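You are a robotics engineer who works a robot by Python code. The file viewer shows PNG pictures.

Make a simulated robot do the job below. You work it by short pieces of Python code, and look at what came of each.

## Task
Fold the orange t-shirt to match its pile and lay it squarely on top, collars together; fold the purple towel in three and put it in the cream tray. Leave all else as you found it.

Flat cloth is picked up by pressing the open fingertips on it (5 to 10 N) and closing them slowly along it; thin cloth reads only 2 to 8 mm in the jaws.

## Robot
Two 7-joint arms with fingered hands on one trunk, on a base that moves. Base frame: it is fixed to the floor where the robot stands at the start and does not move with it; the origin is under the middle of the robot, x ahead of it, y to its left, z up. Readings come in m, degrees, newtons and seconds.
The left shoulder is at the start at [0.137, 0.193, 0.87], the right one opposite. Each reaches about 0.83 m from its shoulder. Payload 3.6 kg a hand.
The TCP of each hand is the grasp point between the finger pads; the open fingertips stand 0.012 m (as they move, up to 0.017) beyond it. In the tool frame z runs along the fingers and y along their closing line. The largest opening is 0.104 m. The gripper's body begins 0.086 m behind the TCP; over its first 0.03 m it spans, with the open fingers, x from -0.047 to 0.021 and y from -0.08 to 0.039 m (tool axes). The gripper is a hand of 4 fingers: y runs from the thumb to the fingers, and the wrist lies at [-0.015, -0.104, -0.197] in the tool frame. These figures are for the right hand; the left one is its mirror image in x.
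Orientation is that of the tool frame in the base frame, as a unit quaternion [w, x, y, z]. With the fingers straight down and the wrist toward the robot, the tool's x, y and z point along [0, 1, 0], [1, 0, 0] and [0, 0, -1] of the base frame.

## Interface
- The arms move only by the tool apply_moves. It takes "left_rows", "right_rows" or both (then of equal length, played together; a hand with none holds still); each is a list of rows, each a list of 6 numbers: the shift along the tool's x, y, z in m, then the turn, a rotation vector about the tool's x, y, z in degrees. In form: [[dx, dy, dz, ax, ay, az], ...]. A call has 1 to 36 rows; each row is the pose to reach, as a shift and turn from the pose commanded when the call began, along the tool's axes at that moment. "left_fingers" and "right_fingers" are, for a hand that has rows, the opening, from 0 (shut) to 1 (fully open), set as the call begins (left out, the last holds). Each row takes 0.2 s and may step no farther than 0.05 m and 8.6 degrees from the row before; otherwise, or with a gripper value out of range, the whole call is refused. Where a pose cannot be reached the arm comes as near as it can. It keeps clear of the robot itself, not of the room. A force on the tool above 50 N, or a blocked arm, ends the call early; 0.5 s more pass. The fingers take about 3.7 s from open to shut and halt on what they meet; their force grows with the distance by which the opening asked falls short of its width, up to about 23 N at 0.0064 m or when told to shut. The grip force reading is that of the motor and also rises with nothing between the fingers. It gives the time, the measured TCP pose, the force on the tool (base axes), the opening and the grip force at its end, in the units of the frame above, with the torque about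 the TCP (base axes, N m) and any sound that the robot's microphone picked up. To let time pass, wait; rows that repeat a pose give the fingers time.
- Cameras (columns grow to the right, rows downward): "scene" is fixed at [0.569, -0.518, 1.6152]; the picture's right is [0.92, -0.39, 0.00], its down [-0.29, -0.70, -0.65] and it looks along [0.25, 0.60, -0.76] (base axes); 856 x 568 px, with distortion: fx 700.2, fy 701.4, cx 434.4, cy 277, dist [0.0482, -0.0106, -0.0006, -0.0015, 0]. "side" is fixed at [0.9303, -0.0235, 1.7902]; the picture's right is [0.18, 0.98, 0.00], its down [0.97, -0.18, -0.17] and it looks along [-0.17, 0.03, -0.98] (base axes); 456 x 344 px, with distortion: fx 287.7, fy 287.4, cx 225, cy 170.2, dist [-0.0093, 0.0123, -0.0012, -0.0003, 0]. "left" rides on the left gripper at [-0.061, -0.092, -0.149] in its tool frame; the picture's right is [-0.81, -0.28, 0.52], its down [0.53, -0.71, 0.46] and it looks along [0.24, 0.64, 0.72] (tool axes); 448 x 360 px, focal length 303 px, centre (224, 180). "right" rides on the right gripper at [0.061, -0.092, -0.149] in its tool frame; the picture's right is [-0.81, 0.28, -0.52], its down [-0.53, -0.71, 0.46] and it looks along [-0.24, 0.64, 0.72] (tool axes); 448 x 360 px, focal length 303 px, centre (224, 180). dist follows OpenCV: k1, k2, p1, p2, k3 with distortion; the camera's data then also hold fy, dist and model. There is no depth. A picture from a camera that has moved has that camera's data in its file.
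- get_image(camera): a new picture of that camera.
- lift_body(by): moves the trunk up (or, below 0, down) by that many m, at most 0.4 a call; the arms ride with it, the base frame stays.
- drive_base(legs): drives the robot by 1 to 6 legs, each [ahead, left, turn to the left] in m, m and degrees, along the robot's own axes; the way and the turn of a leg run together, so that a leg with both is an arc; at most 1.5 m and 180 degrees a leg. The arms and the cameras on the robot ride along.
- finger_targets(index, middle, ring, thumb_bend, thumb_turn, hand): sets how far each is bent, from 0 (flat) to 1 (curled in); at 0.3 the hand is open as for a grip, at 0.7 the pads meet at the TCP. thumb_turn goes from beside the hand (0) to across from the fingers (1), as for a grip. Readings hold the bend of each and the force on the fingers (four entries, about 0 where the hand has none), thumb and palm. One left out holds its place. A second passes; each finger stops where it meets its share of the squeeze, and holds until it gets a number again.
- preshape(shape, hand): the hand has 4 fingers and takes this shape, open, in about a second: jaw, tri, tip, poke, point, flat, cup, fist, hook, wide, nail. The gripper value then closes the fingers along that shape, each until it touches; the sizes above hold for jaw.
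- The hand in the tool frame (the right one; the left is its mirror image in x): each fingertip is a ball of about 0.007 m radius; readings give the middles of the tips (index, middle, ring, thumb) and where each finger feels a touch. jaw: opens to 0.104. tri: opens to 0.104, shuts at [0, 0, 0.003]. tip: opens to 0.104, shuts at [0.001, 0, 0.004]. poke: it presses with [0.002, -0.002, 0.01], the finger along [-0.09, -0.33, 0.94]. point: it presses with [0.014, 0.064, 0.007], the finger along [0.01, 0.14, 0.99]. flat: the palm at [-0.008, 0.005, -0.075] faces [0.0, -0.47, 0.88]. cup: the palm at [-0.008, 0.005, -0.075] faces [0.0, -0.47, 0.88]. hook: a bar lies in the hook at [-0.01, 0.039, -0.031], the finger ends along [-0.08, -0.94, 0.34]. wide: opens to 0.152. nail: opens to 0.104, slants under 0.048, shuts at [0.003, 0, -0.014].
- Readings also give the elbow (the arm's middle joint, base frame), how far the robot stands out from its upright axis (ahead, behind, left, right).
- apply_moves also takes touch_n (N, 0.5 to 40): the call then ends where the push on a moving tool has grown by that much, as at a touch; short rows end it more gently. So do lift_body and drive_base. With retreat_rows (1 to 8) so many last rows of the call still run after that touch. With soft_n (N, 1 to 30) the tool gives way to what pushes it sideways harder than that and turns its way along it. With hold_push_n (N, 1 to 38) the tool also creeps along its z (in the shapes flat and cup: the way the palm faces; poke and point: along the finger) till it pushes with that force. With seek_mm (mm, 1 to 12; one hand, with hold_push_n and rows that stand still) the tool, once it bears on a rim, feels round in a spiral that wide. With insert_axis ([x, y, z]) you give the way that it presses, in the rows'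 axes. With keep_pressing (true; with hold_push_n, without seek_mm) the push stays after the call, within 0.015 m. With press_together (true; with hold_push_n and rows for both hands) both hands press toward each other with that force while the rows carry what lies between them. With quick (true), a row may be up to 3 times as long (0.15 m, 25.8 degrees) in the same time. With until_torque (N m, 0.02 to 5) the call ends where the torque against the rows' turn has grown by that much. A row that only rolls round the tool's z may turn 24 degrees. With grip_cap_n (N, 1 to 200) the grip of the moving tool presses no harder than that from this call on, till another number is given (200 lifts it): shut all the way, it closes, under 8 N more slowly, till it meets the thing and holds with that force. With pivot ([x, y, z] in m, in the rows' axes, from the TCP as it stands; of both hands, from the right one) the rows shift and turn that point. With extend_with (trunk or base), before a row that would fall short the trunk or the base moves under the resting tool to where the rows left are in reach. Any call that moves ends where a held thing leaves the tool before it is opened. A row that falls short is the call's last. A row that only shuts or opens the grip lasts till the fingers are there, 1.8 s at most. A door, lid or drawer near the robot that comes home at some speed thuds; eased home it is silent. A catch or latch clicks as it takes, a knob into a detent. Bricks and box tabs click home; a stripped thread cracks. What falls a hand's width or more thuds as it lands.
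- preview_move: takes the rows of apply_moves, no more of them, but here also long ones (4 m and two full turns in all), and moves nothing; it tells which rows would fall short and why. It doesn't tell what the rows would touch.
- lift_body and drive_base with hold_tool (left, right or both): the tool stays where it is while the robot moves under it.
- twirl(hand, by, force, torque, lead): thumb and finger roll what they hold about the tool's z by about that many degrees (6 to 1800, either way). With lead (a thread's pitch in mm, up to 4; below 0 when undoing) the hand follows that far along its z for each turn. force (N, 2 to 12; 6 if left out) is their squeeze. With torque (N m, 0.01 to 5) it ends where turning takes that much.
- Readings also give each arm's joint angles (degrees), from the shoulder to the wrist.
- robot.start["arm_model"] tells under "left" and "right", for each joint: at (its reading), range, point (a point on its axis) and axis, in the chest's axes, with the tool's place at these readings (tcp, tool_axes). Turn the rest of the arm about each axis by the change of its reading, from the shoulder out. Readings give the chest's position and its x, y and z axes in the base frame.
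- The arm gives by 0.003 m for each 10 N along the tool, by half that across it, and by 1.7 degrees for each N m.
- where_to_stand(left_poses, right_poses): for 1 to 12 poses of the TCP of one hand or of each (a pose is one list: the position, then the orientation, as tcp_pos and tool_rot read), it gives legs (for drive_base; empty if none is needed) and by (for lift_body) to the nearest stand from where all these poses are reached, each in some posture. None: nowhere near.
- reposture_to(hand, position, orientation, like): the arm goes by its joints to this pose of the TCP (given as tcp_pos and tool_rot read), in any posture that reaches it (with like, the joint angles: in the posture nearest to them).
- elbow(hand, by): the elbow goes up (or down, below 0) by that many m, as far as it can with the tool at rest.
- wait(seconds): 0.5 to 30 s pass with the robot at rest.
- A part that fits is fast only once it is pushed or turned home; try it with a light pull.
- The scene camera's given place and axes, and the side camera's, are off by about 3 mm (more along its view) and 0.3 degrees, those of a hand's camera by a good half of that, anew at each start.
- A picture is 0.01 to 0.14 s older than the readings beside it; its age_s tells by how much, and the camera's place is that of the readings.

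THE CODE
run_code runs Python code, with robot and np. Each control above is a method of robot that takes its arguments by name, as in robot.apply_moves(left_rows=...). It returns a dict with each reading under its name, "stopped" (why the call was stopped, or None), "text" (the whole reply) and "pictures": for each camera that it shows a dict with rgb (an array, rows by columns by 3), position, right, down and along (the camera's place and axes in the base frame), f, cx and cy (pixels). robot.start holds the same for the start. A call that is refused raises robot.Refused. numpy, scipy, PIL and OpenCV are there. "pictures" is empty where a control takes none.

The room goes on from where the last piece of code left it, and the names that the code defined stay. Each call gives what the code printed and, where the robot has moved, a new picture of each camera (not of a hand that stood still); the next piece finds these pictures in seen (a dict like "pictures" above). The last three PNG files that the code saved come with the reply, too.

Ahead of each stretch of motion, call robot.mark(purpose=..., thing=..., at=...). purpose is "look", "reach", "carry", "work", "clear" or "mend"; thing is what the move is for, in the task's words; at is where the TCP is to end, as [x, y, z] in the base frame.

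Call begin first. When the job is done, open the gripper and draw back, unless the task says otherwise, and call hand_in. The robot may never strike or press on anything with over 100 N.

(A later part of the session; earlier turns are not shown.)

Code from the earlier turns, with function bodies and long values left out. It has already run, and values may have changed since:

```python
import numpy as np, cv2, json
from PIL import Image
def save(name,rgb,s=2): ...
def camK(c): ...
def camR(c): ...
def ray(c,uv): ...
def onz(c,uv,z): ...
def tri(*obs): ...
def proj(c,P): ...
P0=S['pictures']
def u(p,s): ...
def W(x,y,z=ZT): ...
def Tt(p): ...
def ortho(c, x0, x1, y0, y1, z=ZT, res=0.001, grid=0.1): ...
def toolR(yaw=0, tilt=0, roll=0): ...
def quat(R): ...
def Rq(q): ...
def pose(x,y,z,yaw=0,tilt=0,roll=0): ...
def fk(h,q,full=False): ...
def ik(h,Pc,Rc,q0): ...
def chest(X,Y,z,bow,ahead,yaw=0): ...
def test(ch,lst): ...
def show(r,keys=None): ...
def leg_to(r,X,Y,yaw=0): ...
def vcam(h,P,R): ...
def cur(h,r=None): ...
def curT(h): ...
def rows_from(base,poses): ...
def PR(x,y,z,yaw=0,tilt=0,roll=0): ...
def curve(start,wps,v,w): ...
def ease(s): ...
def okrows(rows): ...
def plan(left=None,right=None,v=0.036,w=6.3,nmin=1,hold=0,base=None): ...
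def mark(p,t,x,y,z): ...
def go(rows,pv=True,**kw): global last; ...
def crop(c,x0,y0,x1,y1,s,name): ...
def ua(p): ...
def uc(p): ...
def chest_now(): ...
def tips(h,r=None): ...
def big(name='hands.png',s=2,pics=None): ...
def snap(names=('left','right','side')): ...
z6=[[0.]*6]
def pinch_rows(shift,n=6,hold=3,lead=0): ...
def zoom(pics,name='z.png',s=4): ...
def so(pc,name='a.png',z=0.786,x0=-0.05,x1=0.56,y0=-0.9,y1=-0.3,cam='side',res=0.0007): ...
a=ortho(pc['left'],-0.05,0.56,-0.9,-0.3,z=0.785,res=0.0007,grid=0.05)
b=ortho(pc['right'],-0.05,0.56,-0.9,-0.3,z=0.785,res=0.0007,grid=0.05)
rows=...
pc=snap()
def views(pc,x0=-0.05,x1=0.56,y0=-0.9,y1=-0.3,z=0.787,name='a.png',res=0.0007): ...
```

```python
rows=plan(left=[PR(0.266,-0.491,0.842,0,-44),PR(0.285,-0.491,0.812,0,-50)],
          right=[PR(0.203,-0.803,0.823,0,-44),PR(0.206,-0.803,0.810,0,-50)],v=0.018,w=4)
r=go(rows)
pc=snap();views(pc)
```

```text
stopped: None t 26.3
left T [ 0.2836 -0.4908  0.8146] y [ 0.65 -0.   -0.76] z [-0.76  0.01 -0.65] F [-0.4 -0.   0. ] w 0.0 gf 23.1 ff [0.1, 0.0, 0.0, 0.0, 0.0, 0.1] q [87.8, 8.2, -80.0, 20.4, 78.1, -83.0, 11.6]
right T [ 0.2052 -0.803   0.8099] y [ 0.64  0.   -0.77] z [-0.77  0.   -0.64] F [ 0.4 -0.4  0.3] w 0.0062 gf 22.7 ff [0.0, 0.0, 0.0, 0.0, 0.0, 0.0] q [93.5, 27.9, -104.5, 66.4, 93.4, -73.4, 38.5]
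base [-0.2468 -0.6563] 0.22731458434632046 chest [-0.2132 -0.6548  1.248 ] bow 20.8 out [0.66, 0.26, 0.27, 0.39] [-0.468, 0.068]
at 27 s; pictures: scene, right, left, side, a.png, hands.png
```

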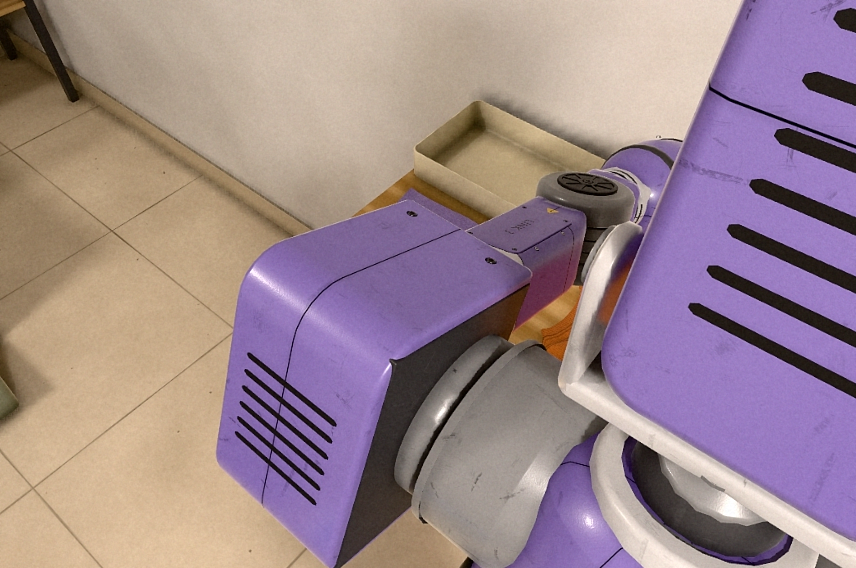

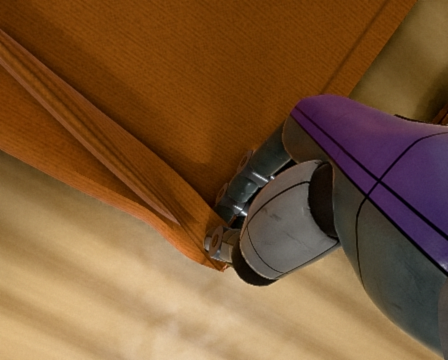

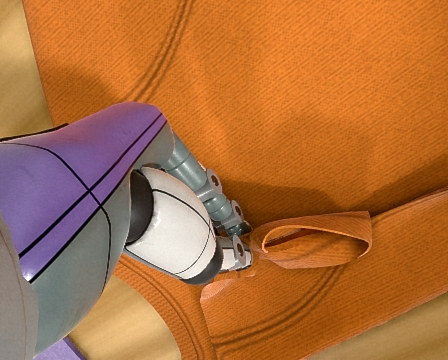

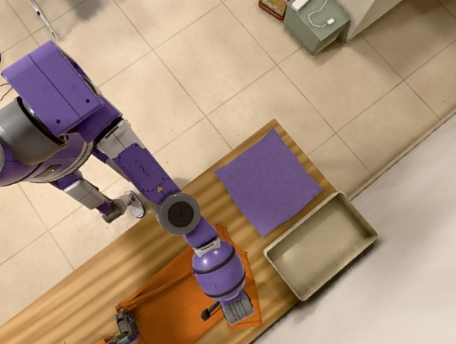

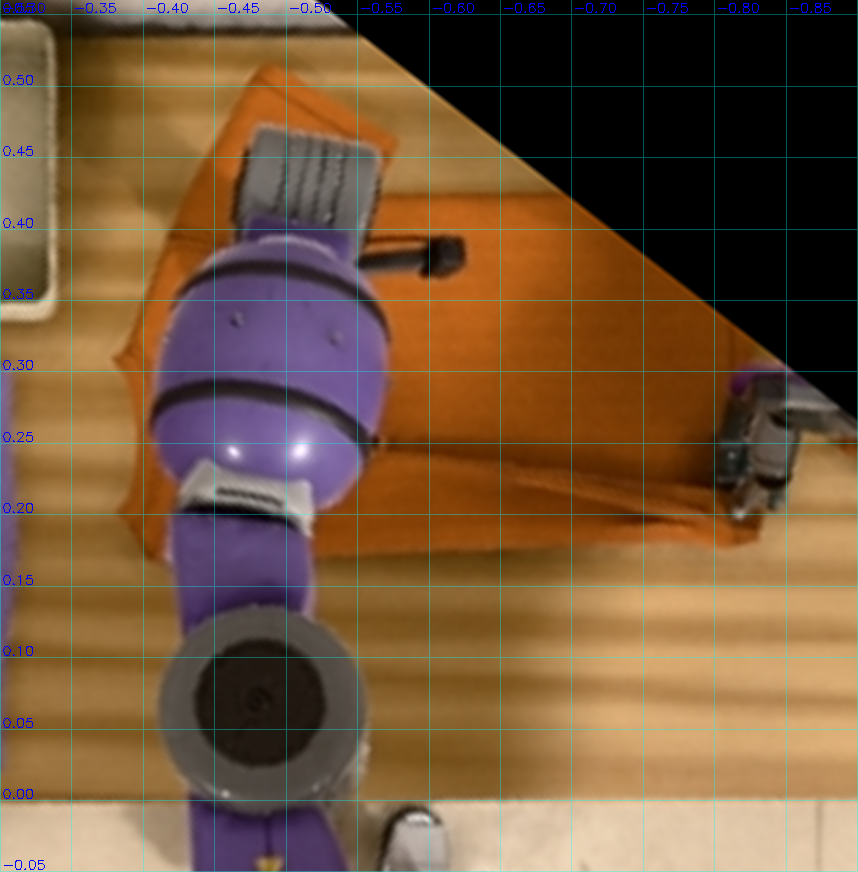

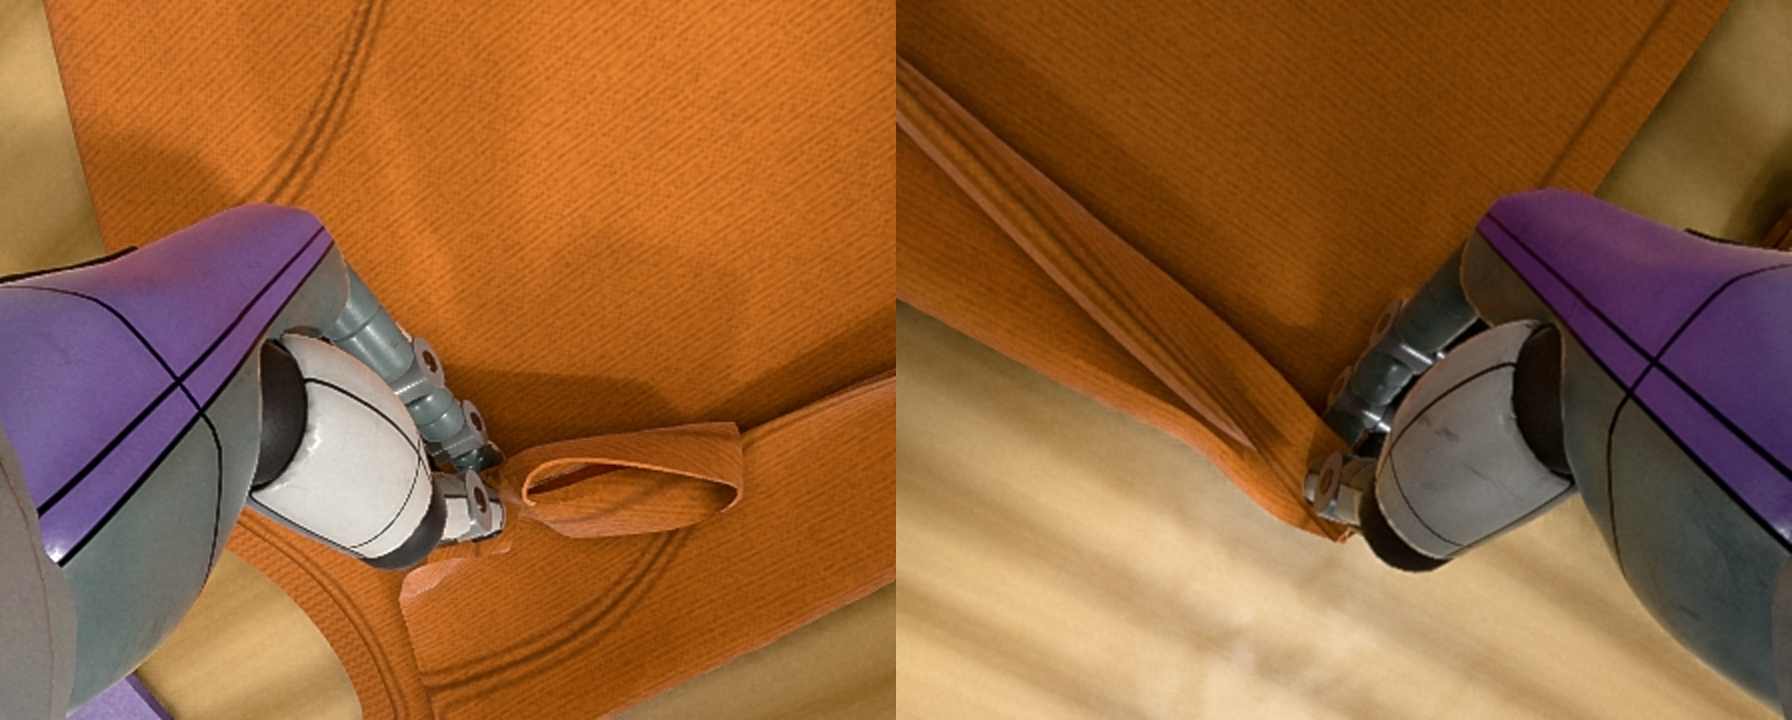

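```python
mark('clear','orange t-shirt',0.37,-0.491,0.86)
rows=plan(left=[PR(0.322,-0.491,0.822,0,-38),PR(0.37,-0.491,0.86,0,-15)],
          right=[PR(0.248,-0.803,0.818,0,-40),PR(0.31,-0.803,0.86,0,-15)],v=0.018,w=4.5)
for k in rows: rows[k]=[[0.]*6]*3+rows[k]
r=go(rows,left_fingers=0.3,right_fingers=0.3)
pc=snap();views(pc)
```

```text
stopped: None t 30.0
left T [ 0.3705 -0.4901  0.8593] y [ 0.97  0.01 -0.26] z [-0.26  0.   -0.97] F [-0.3 -0.1 -0.4] w 0.0322 gf 0.0 ff [0.0, 0.1, 0.0, 0.0, 0.1, 0.0] q [90.2, 28.7, -84.3, 63.3, 61.3, -60.8, 40.5]
right T [ 0.3107 -0.803   0.8595] y [ 0.97 -0.   -0.26] z [-0.26 -0.   -0.97] F [ 0.2 -0.3  0. ] w 0.0313 gf 0.0 ff [0.0, 0.0, 0.1, 0.1, 0.0, 0.1] q [102.6, 35.2, -108.5, 84.2, 64.1, -54.2, 61.9]
base [-0.2468 -0.6563] 0.22731458434632046 chest [-0.2133 -0.6547  1.2486] bow 20.7 out [0.68, 0.26, 0.38, 0.42] [-0.468, 0.068]
at 30 s; pictures: scene, right, left, side, a.png, hands.png
```

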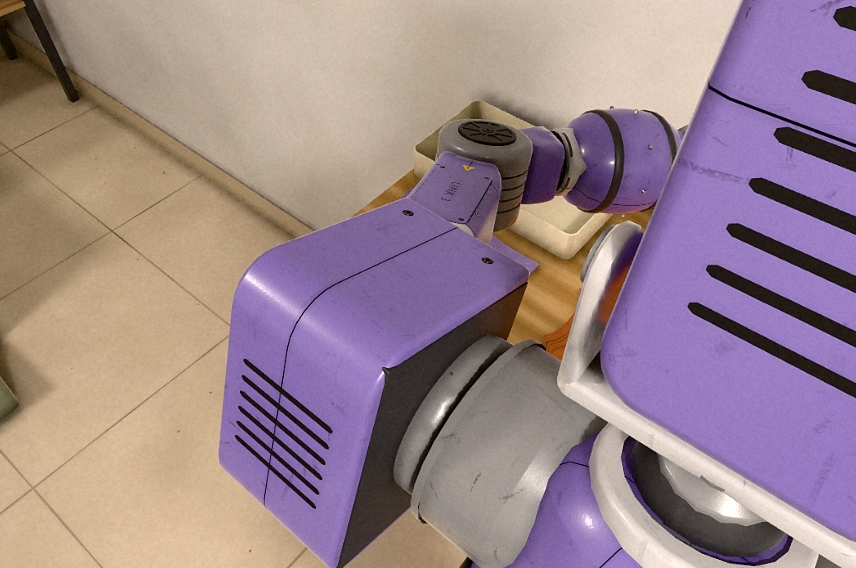

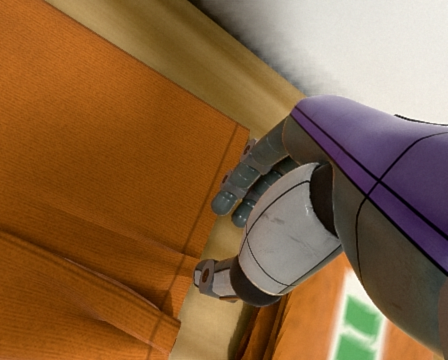

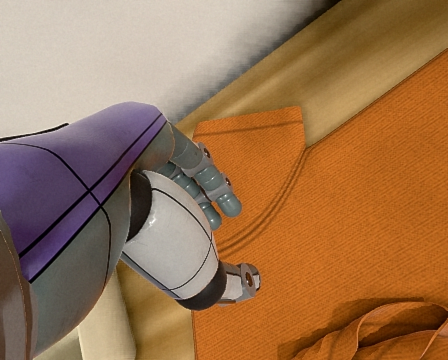

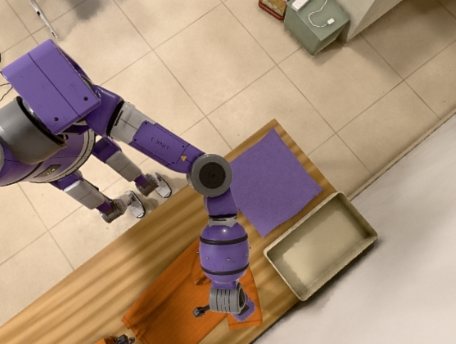

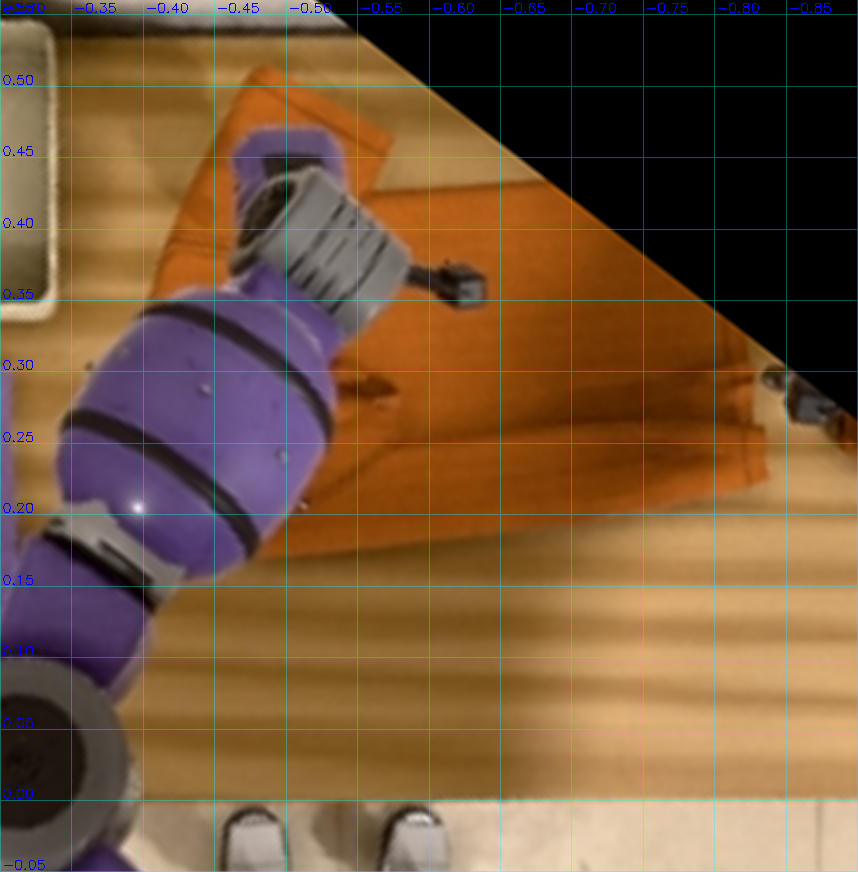

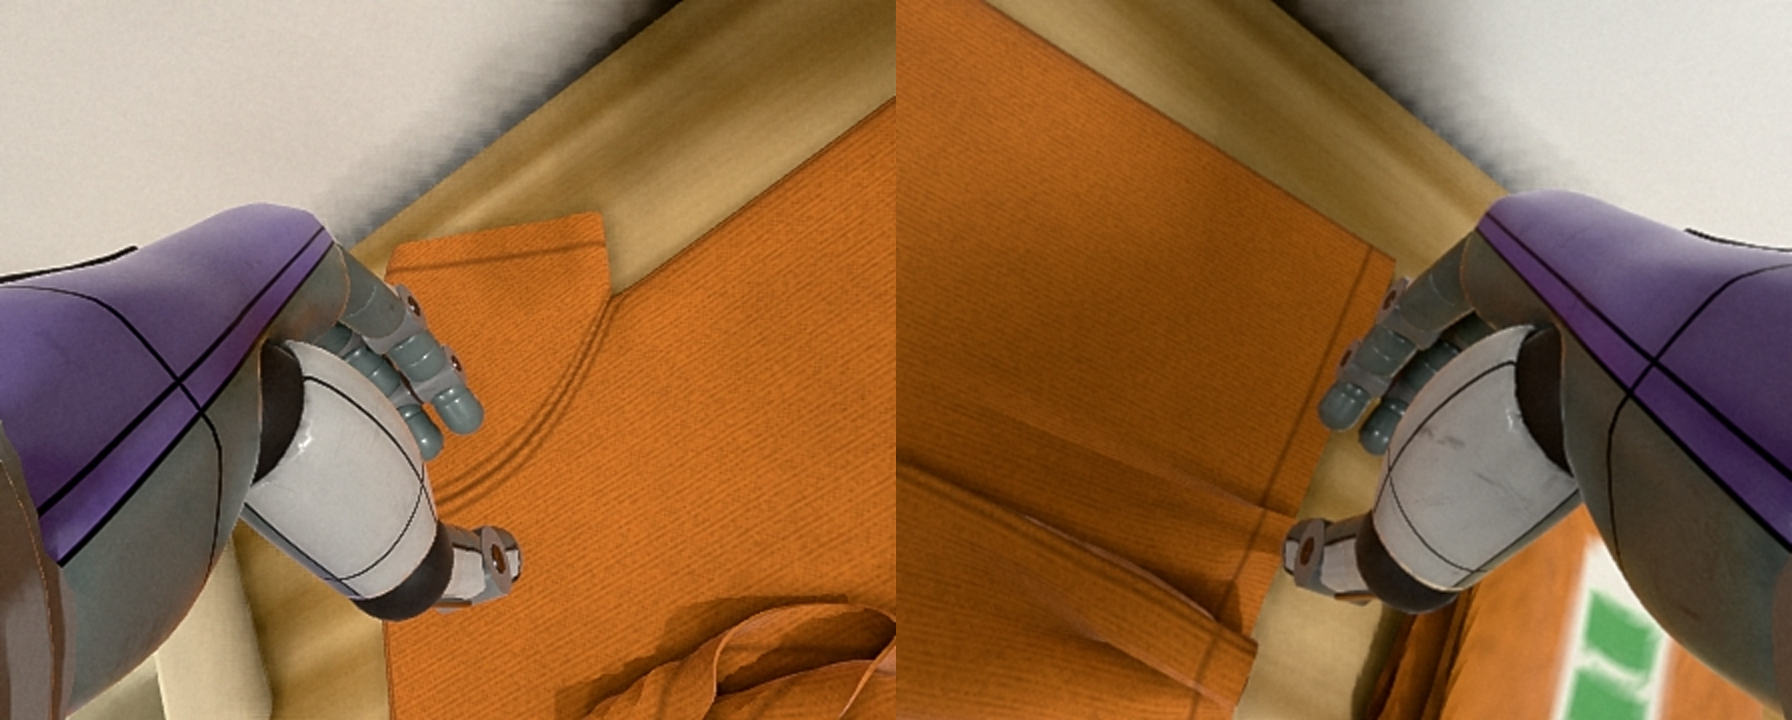

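```python
def hv(pc,x0=0.1,x1=0.56,y0=-0.95,y1=-0.35,z=0.786,name='b.png',res=0.0007,hs=('left','right')):
    Image.fromarray(np.hstack([ortho(pc[h],x0,x1,y0,y1,z=z,res=res,grid=0.05) for h in hs])).save(name)
hv(pc)
crop(pc['right'],0,170,260,360,5,'c.png')
crop(pc['side'],90,240,270,344,8,'d.png')
```

```text
at 30 s; pictures: b.png, c.png, d.png
```

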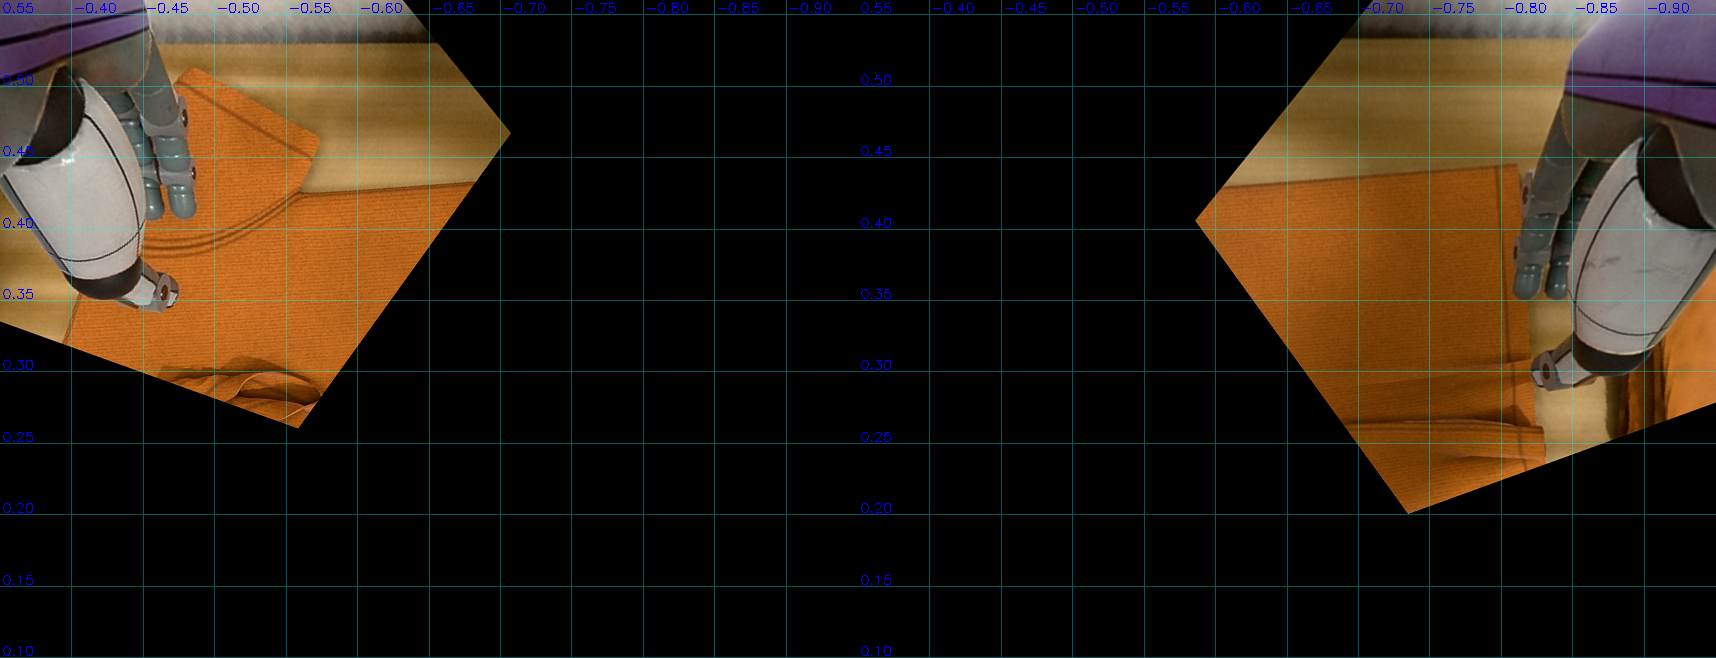

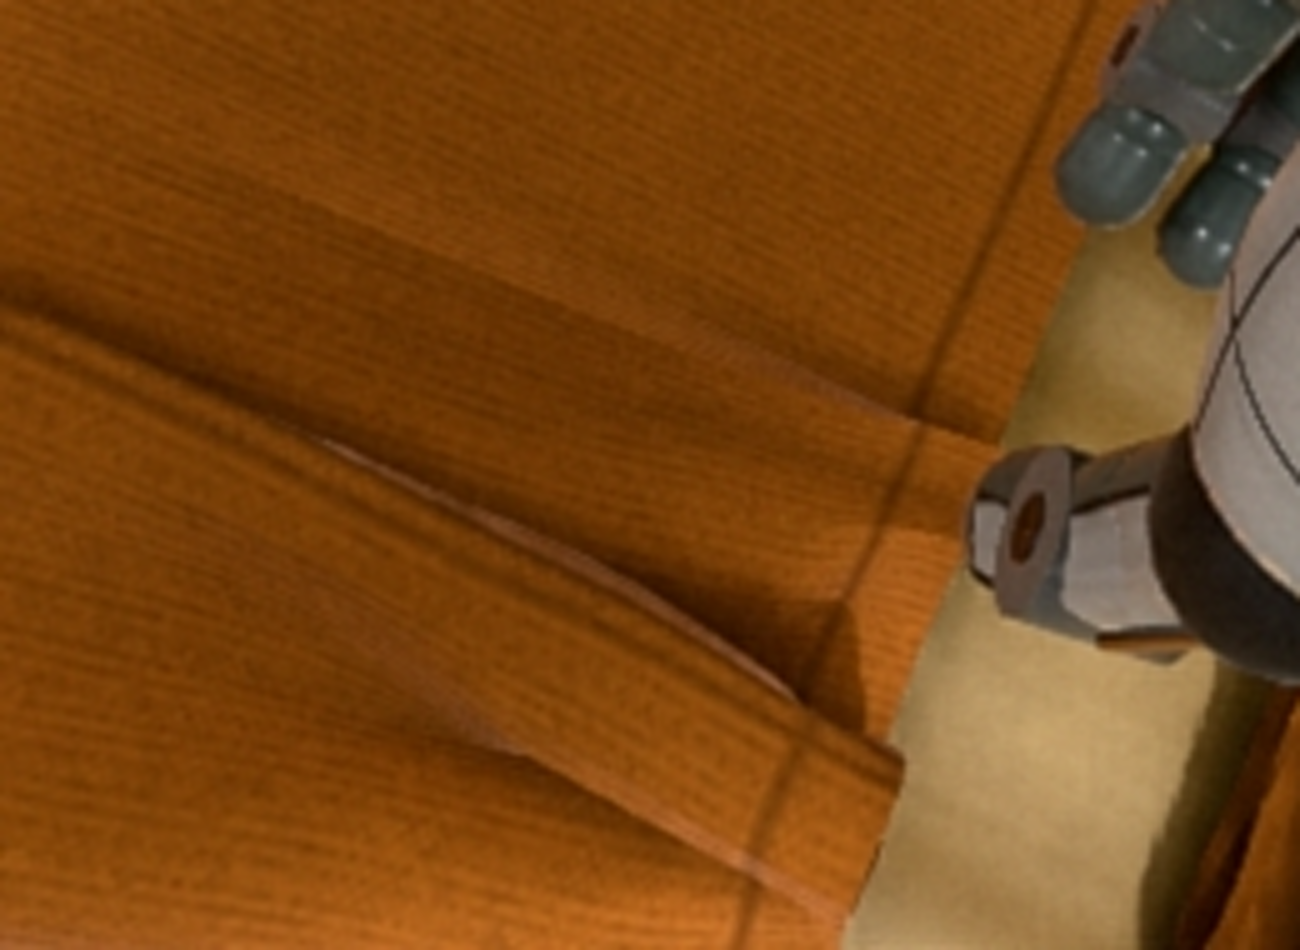

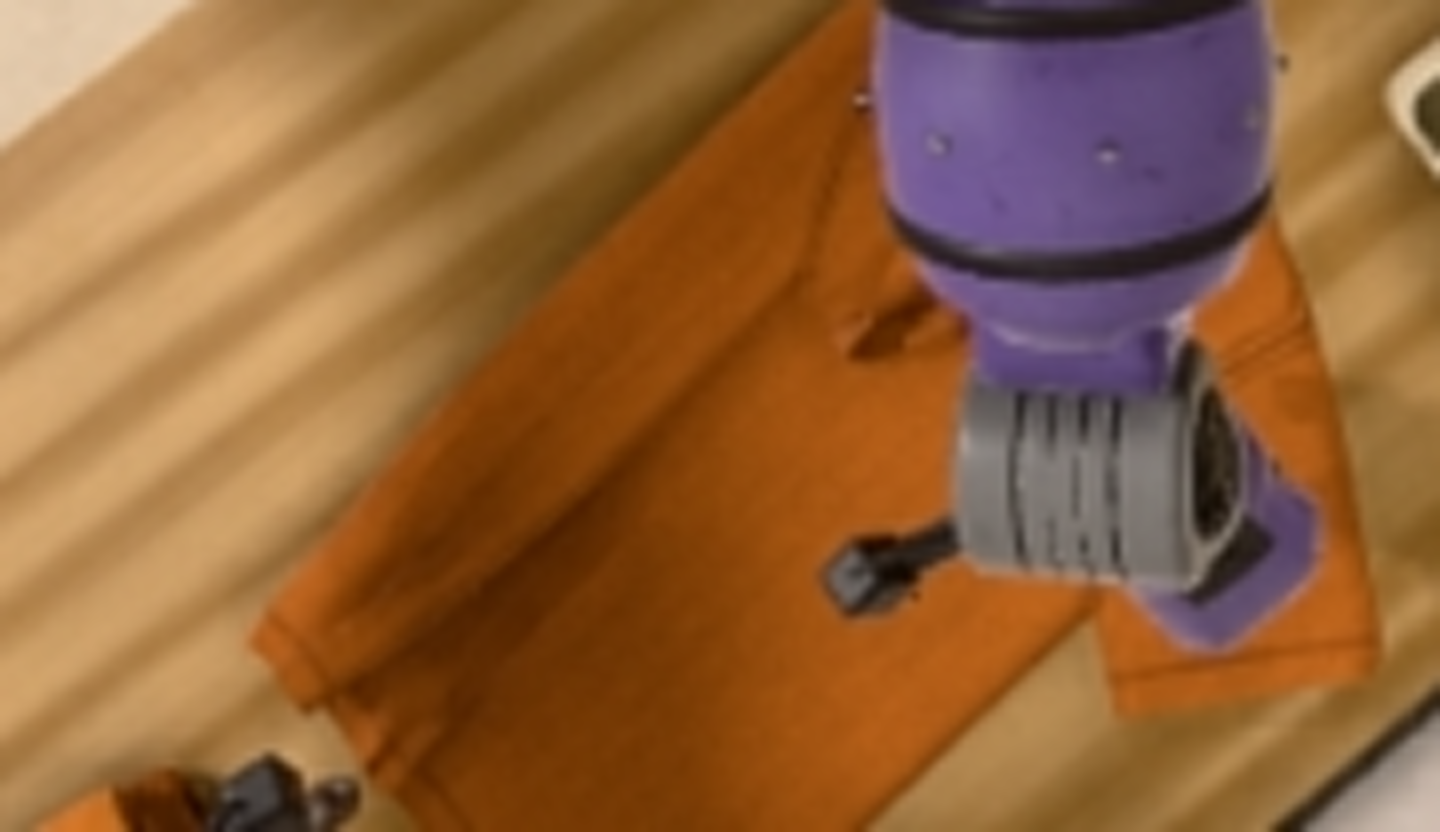

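```python
mark('reach','orange t-shirt',0.467,-0.495,0.795)
r=robot.drive_base(legs=[[0.04,0,0]]);last=r;show(r)
rows=plan(left=[PR(0.466,-0.495,0.812,0,1.5)],right=[PR(0.40,-0.795,0.84,3,-4),PR(0.421,-0.791,0.812,4.5,1.5)],v=0.025,w=5)
r=go(rows,left_fingers=0.33,right_fingers=0.27)
print(tips('left'));print(tips('right'))
pc=snap();big(pics=pc);hv(pc,0.3,0.56,-0.9,-0.4,z=0.785,res=0.0006)
```

```text
stopped: None t 31.3
left T [ 0.4111 -0.4903  0.858 ] y [ 0.96  0.   -0.26] z [-0.26  0.   -0.96] F [-0.  -0.2 -0.4] w 0.0319 gf 0.2 ff [0.0, 0.0, 0.0, 0.0, 0.0, 0.1] q [90.1, 28.6, -84.3, 63.2, 61.4, -60.9, 40.4]
right T [ 0.3514 -0.803   0.859 ] y [ 0.97 -0.   -0.26] z [-0.26 -0.   -0.97] F [ 0.4 -0.5  0. ] w 0.0313 gf 0.1 ff [0.0, 0.0, 0.0, 0.0, 0.0, 0.0] q [102.7, 35.2, -108.4, 84.1, 64.2, -54.4, 61.7]
base [-0.2059 -0.6543] 0.1273145843463226 chest [-0.1718 -0.6548  1.2485] bow 20.8 out [0.68, 0.26, 0.38, 0.42] [-0.468, 0.068]
stopped: None t 32.5
left T [ 0.4646 -0.4955  0.8132] y [1.   0.   0.02] z [ 0.02 -0.   -1.  ] F [-0.2  0.3  0. ] w 0.0344 gf 0.0 ff [0.1, 0.0, 0.0, 0.0, 0.0, 0.1] q [83.9, 23.7, -84.9, 53.6, 43.5, -41.0, 49.3]
right T [ 0.4196 -0.7904  0.8129] y [1.   0.08 0.02] z [ 0.02  0.   -1.  ] F [ 0.  -0.1  0. ] w 0.0285 gf 0.1 ff [0.0, 0.0, 0.0, 0.1, 0.0, 0.0] q [93.3, 29.1, -106.6, 70.7, 41.9, -38.4, 68.8]
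base [-0.2058 -0.6544] 0.1273145843463226 chest [-0.1736 -0.6547  1.2487] bow 20.7 out [0.73, 0.26, 0.36, 0.4] [-0.468, 0.068]
[[ 0.4887 -0.5016  0.8094]
 [ 0.4896 -0.4843  0.8092]
 [ 0.4888 -0.4668  0.8141]
 [ 0.4399 -0.4958  0.8093]]
[[ 0.4397 -0.7829  0.8087]
 [ 0.4413 -0.8001  0.8089]
 [ 0.4425 -0.8155  0.8134]
 [ 0.398  -0.7916  0.8092]]
at 32 s; pictures: scene, right, left, side, hands.png, b.png
```

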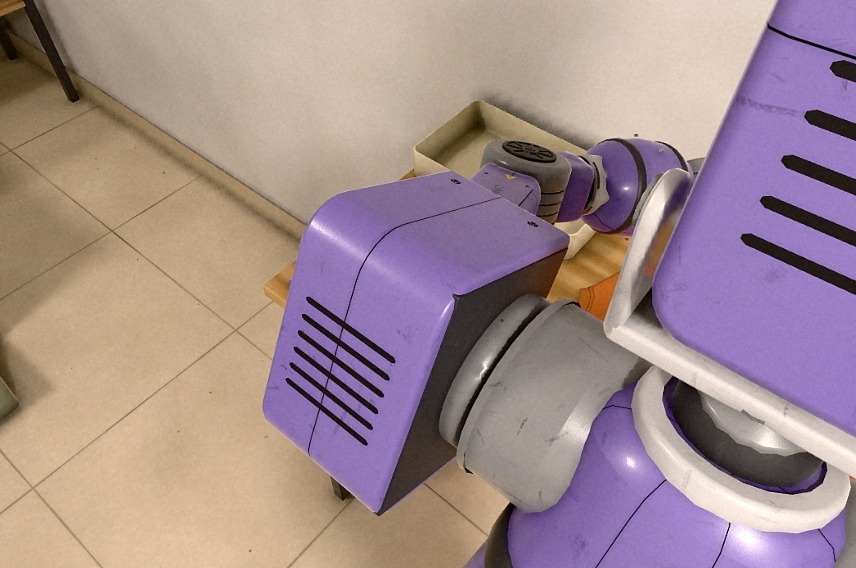

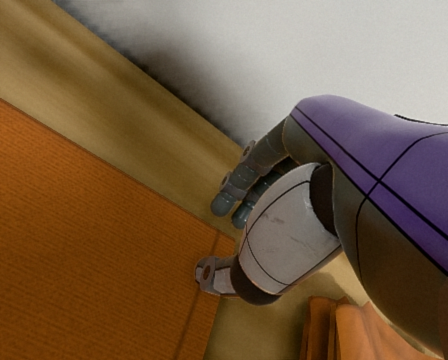

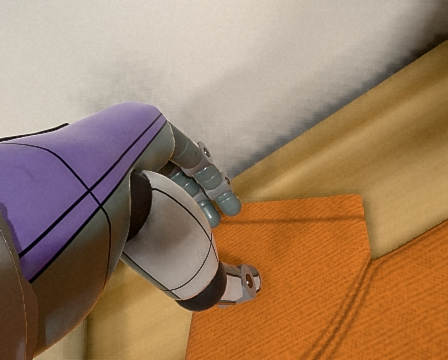

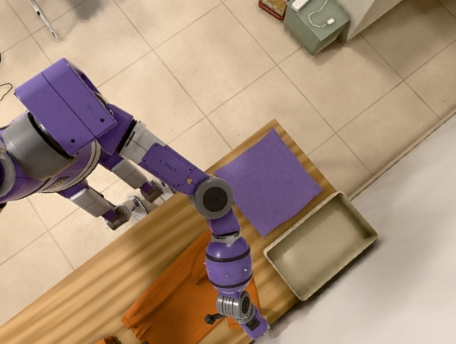

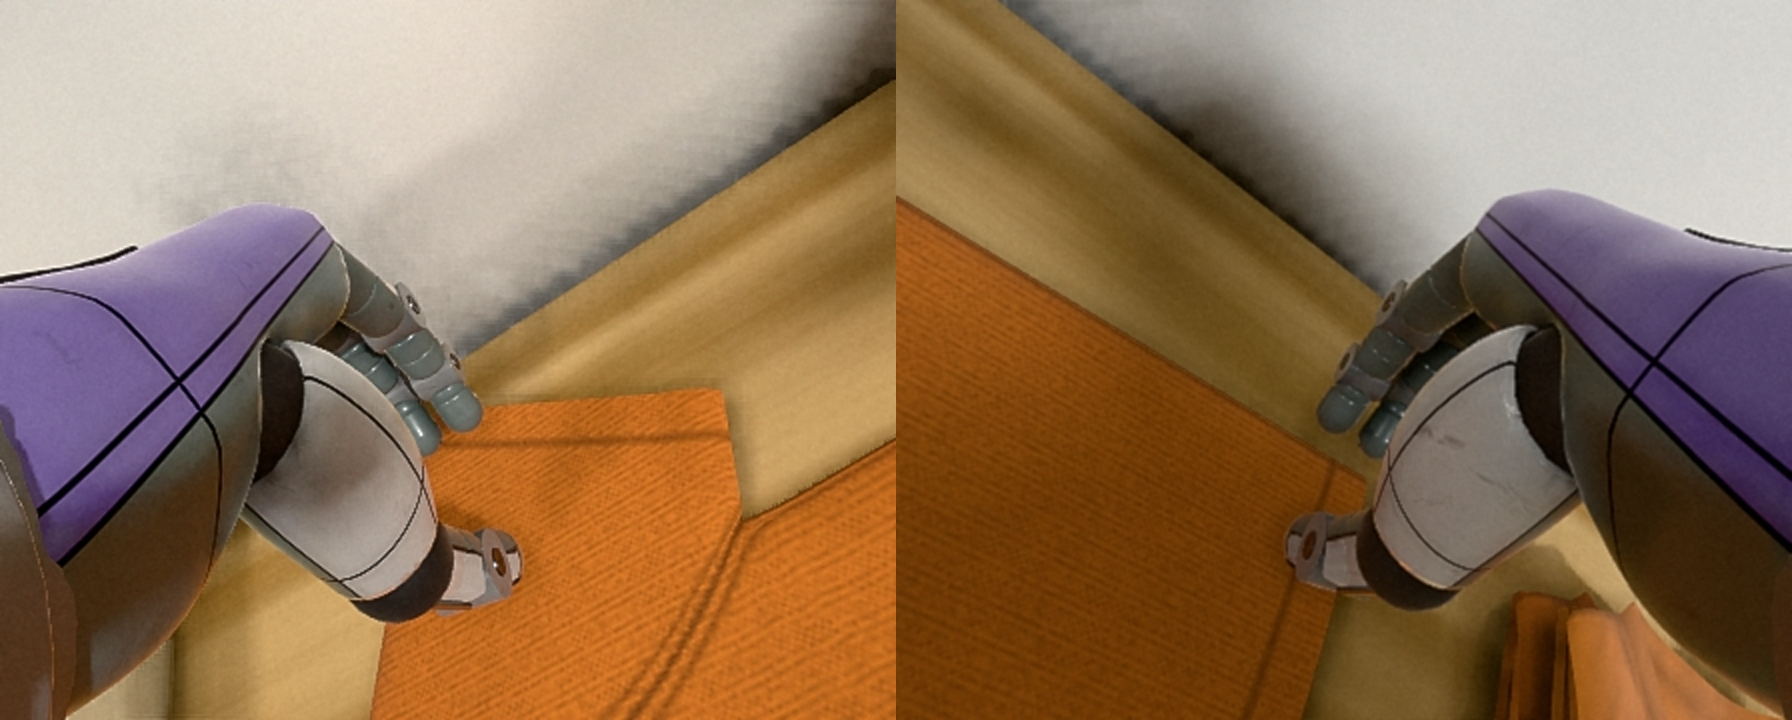

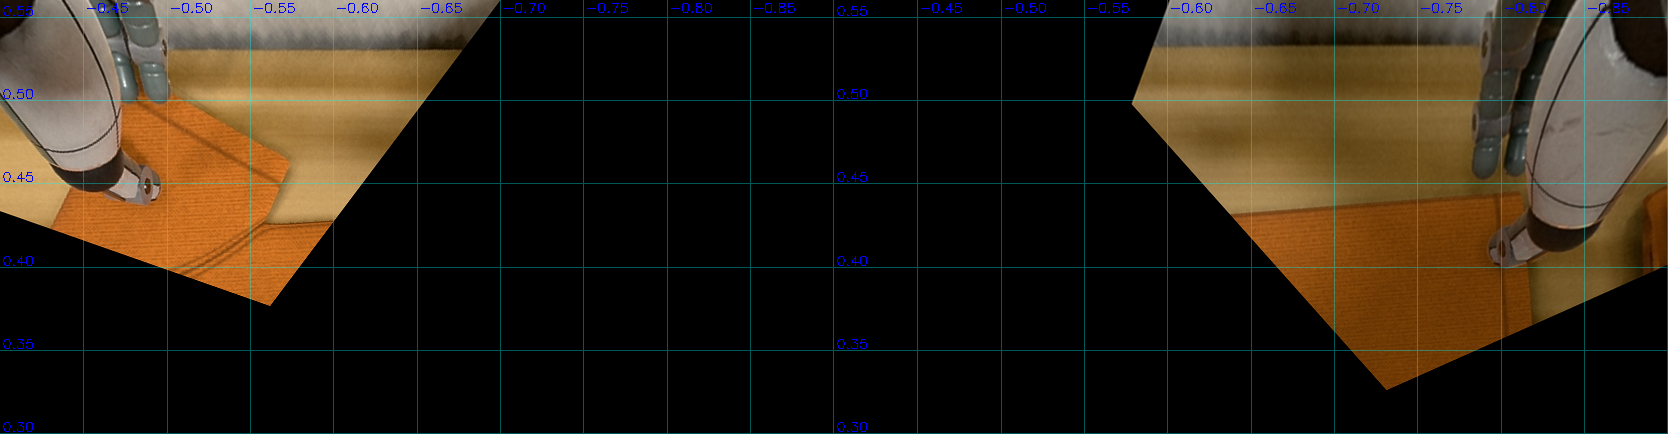

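```python
rows=plan(left=[PR(0.466,-0.495,0.7925,0,1.5)],right=[PR(0.4225,-0.791,0.792,4.5,1.5)],v=0.005)
r=go(rows,pv=False,touch_n=4)
r=go(dict(left_rows=z6*2,right_rows=z6*2),pv=False,hold_push_n=7)
print(tips('left'));print(tips('right'))
r=go(dict(left_rows=pinch_rows(-0.014,4,4),right_rows=pinch_rows(-0.012,3,5)),pv=False,hold_push_n=7,left_fingers=0,right_fingers=0)
print(tips('left'));print(tips('right'))
pc=snap();zoom(pc);Image.fromarray(ortho(pc['side'],0.1,0.56,-0.9,-0.3,z=0.786,res=0.0007,grid=0.05)).save('a.png');hv(pc,0.3,0.56,-0.9,-0.4,z=0.785,res=0.0006)
```

```text
stopped: stopped in row 5 (right hand): the force on the tool changed by as much as was asked; the commanded pose now lies on the row's line, as far along as the tool got t 34.4
left T [ 0.466  -0.495   0.7942] y [ 1.   -0.01  0.03] z [ 0.03  0.   -1.  ] F [-0.1  0.3  0.8] w 0.0347 gf 0.0 ff [0.0, 0.0, 0.0, 0.0, 0.0, 0.0] q [82.3, 21.3, -84.8, 48.5, 43.4, -37.6, 47.5]
right T [ 0.4226 -0.7918  0.794 ] y [1.   0.08 0.03] z [ 0.03  0.   -1.  ] F [ 0.1 -0.   1. ] w 0.0285 gf 0.0 ff [0.0, 0.1, 0.0, 0.0, 0.0, 0.0] q [91.4, 27.3, -107.6, 66.7, 40.0, -35.5, 70.3]
base [-0.2058 -0.6544] 0.1273145843463226 chest [-0.1738 -0.6547  1.2488] bow 20.7 out [0.73, 0.26, 0.34, 0.39] [-0.469, 0.068]
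stopped: None t 34.9
left T [ 0.4663 -0.4948  0.7934] y [ 1.   -0.01  0.03] z [ 0.03  0.   -1.  ] F [-1.   0.6  7.3] w 0.0357 gf 0.1 ff [0.0, 0.0, 0.0, 0.1, 0.0, 0.0] q [82.1, 20.9, -84.7, 47.7, 43.6, -37.1, 47.1]
right T [ 0.4226 -0.7921  0.7942] y [1.   0.08 0.03] z [ 0.03  0.   -1.  ] F [ 0.3 -0.6  4.7] w 0.027 gf 0.1 ff [0.0, 0.0, 0.0, 0.0, 0.1, 0.0] q [91.3, 27.2, -107.5, 66.3, 40.1, -35.3, 70.0]
base [-0.2058 -0.6544] 0.1273145843463226 chest [-0.1749 -0.6548  1.2491] bow 20.6 out [0.73, 0.26, 0.34, 0.38] [-0.469, 0.068]
[[ 0.4904 -0.5011  0.7897]
 [ 0.49   -0.4844  0.7899]
 [ 0.4907 -0.4664  0.7946]
 [ 0.4416 -0.4949  0.7894]]
[[ 0.4428 -0.7846  0.7902]
 [ 0.4443 -0.8018  0.7905]
 [ 0.4455 -0.8171  0.795 ]
 [ 0.4023 -0.7932  0.7904]]
stopped: None t 37.1
left T [ 0.4531 -0.4949  0.7939] y [ 1.   -0.01  0.03] z [ 0.03  0.   -1.  ] F [-0.7 -0.2  7.3] w 0.0 gf 23.2 ff [0.0, 0.0, 0.0, 0.0, 0.0, 0.1] q [81.2, 24.2, -84.5, 54.6, 39.6, -39.5, 51.6]
right T [ 0.4103 -0.7915  0.7935] y [1.   0.08 0.04] z [ 0.04  0.   -1.  ] F [-0.8  0.6  4.4] w 0.0 gf 22.8 ff [0.0, 0.0, 0.0, 0.0, 0.0, 0.0] q [90.7, 29.2, -106.7, 70.6, 36.7, -37.2, 72.8]
base [-0.2058 -0.6544] 0.1273145843463226 chest [-0.1748 -0.6548  1.2488] bow 20.6 out [0.7, 0.26, 0.36, 0.4] [-0.469, 0.068]
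[[ 0.4562 -0.5021  0.7896]
 [ 0.4545 -0.483   0.7905]
 [ 0.4541 -0.4672  0.7935]
 [ 0.4431 -0.4946  0.7896]]
[[ 0.4083 -0.786   0.7905]
 [ 0.4174 -0.8032  0.789 ]
 [ 0.4118 -0.8194  0.7923]
 [ 0.4096 -0.7933  0.7912]]
at 37 s; pictures: scene, right, left, side, z.png, a.png, b.png
```

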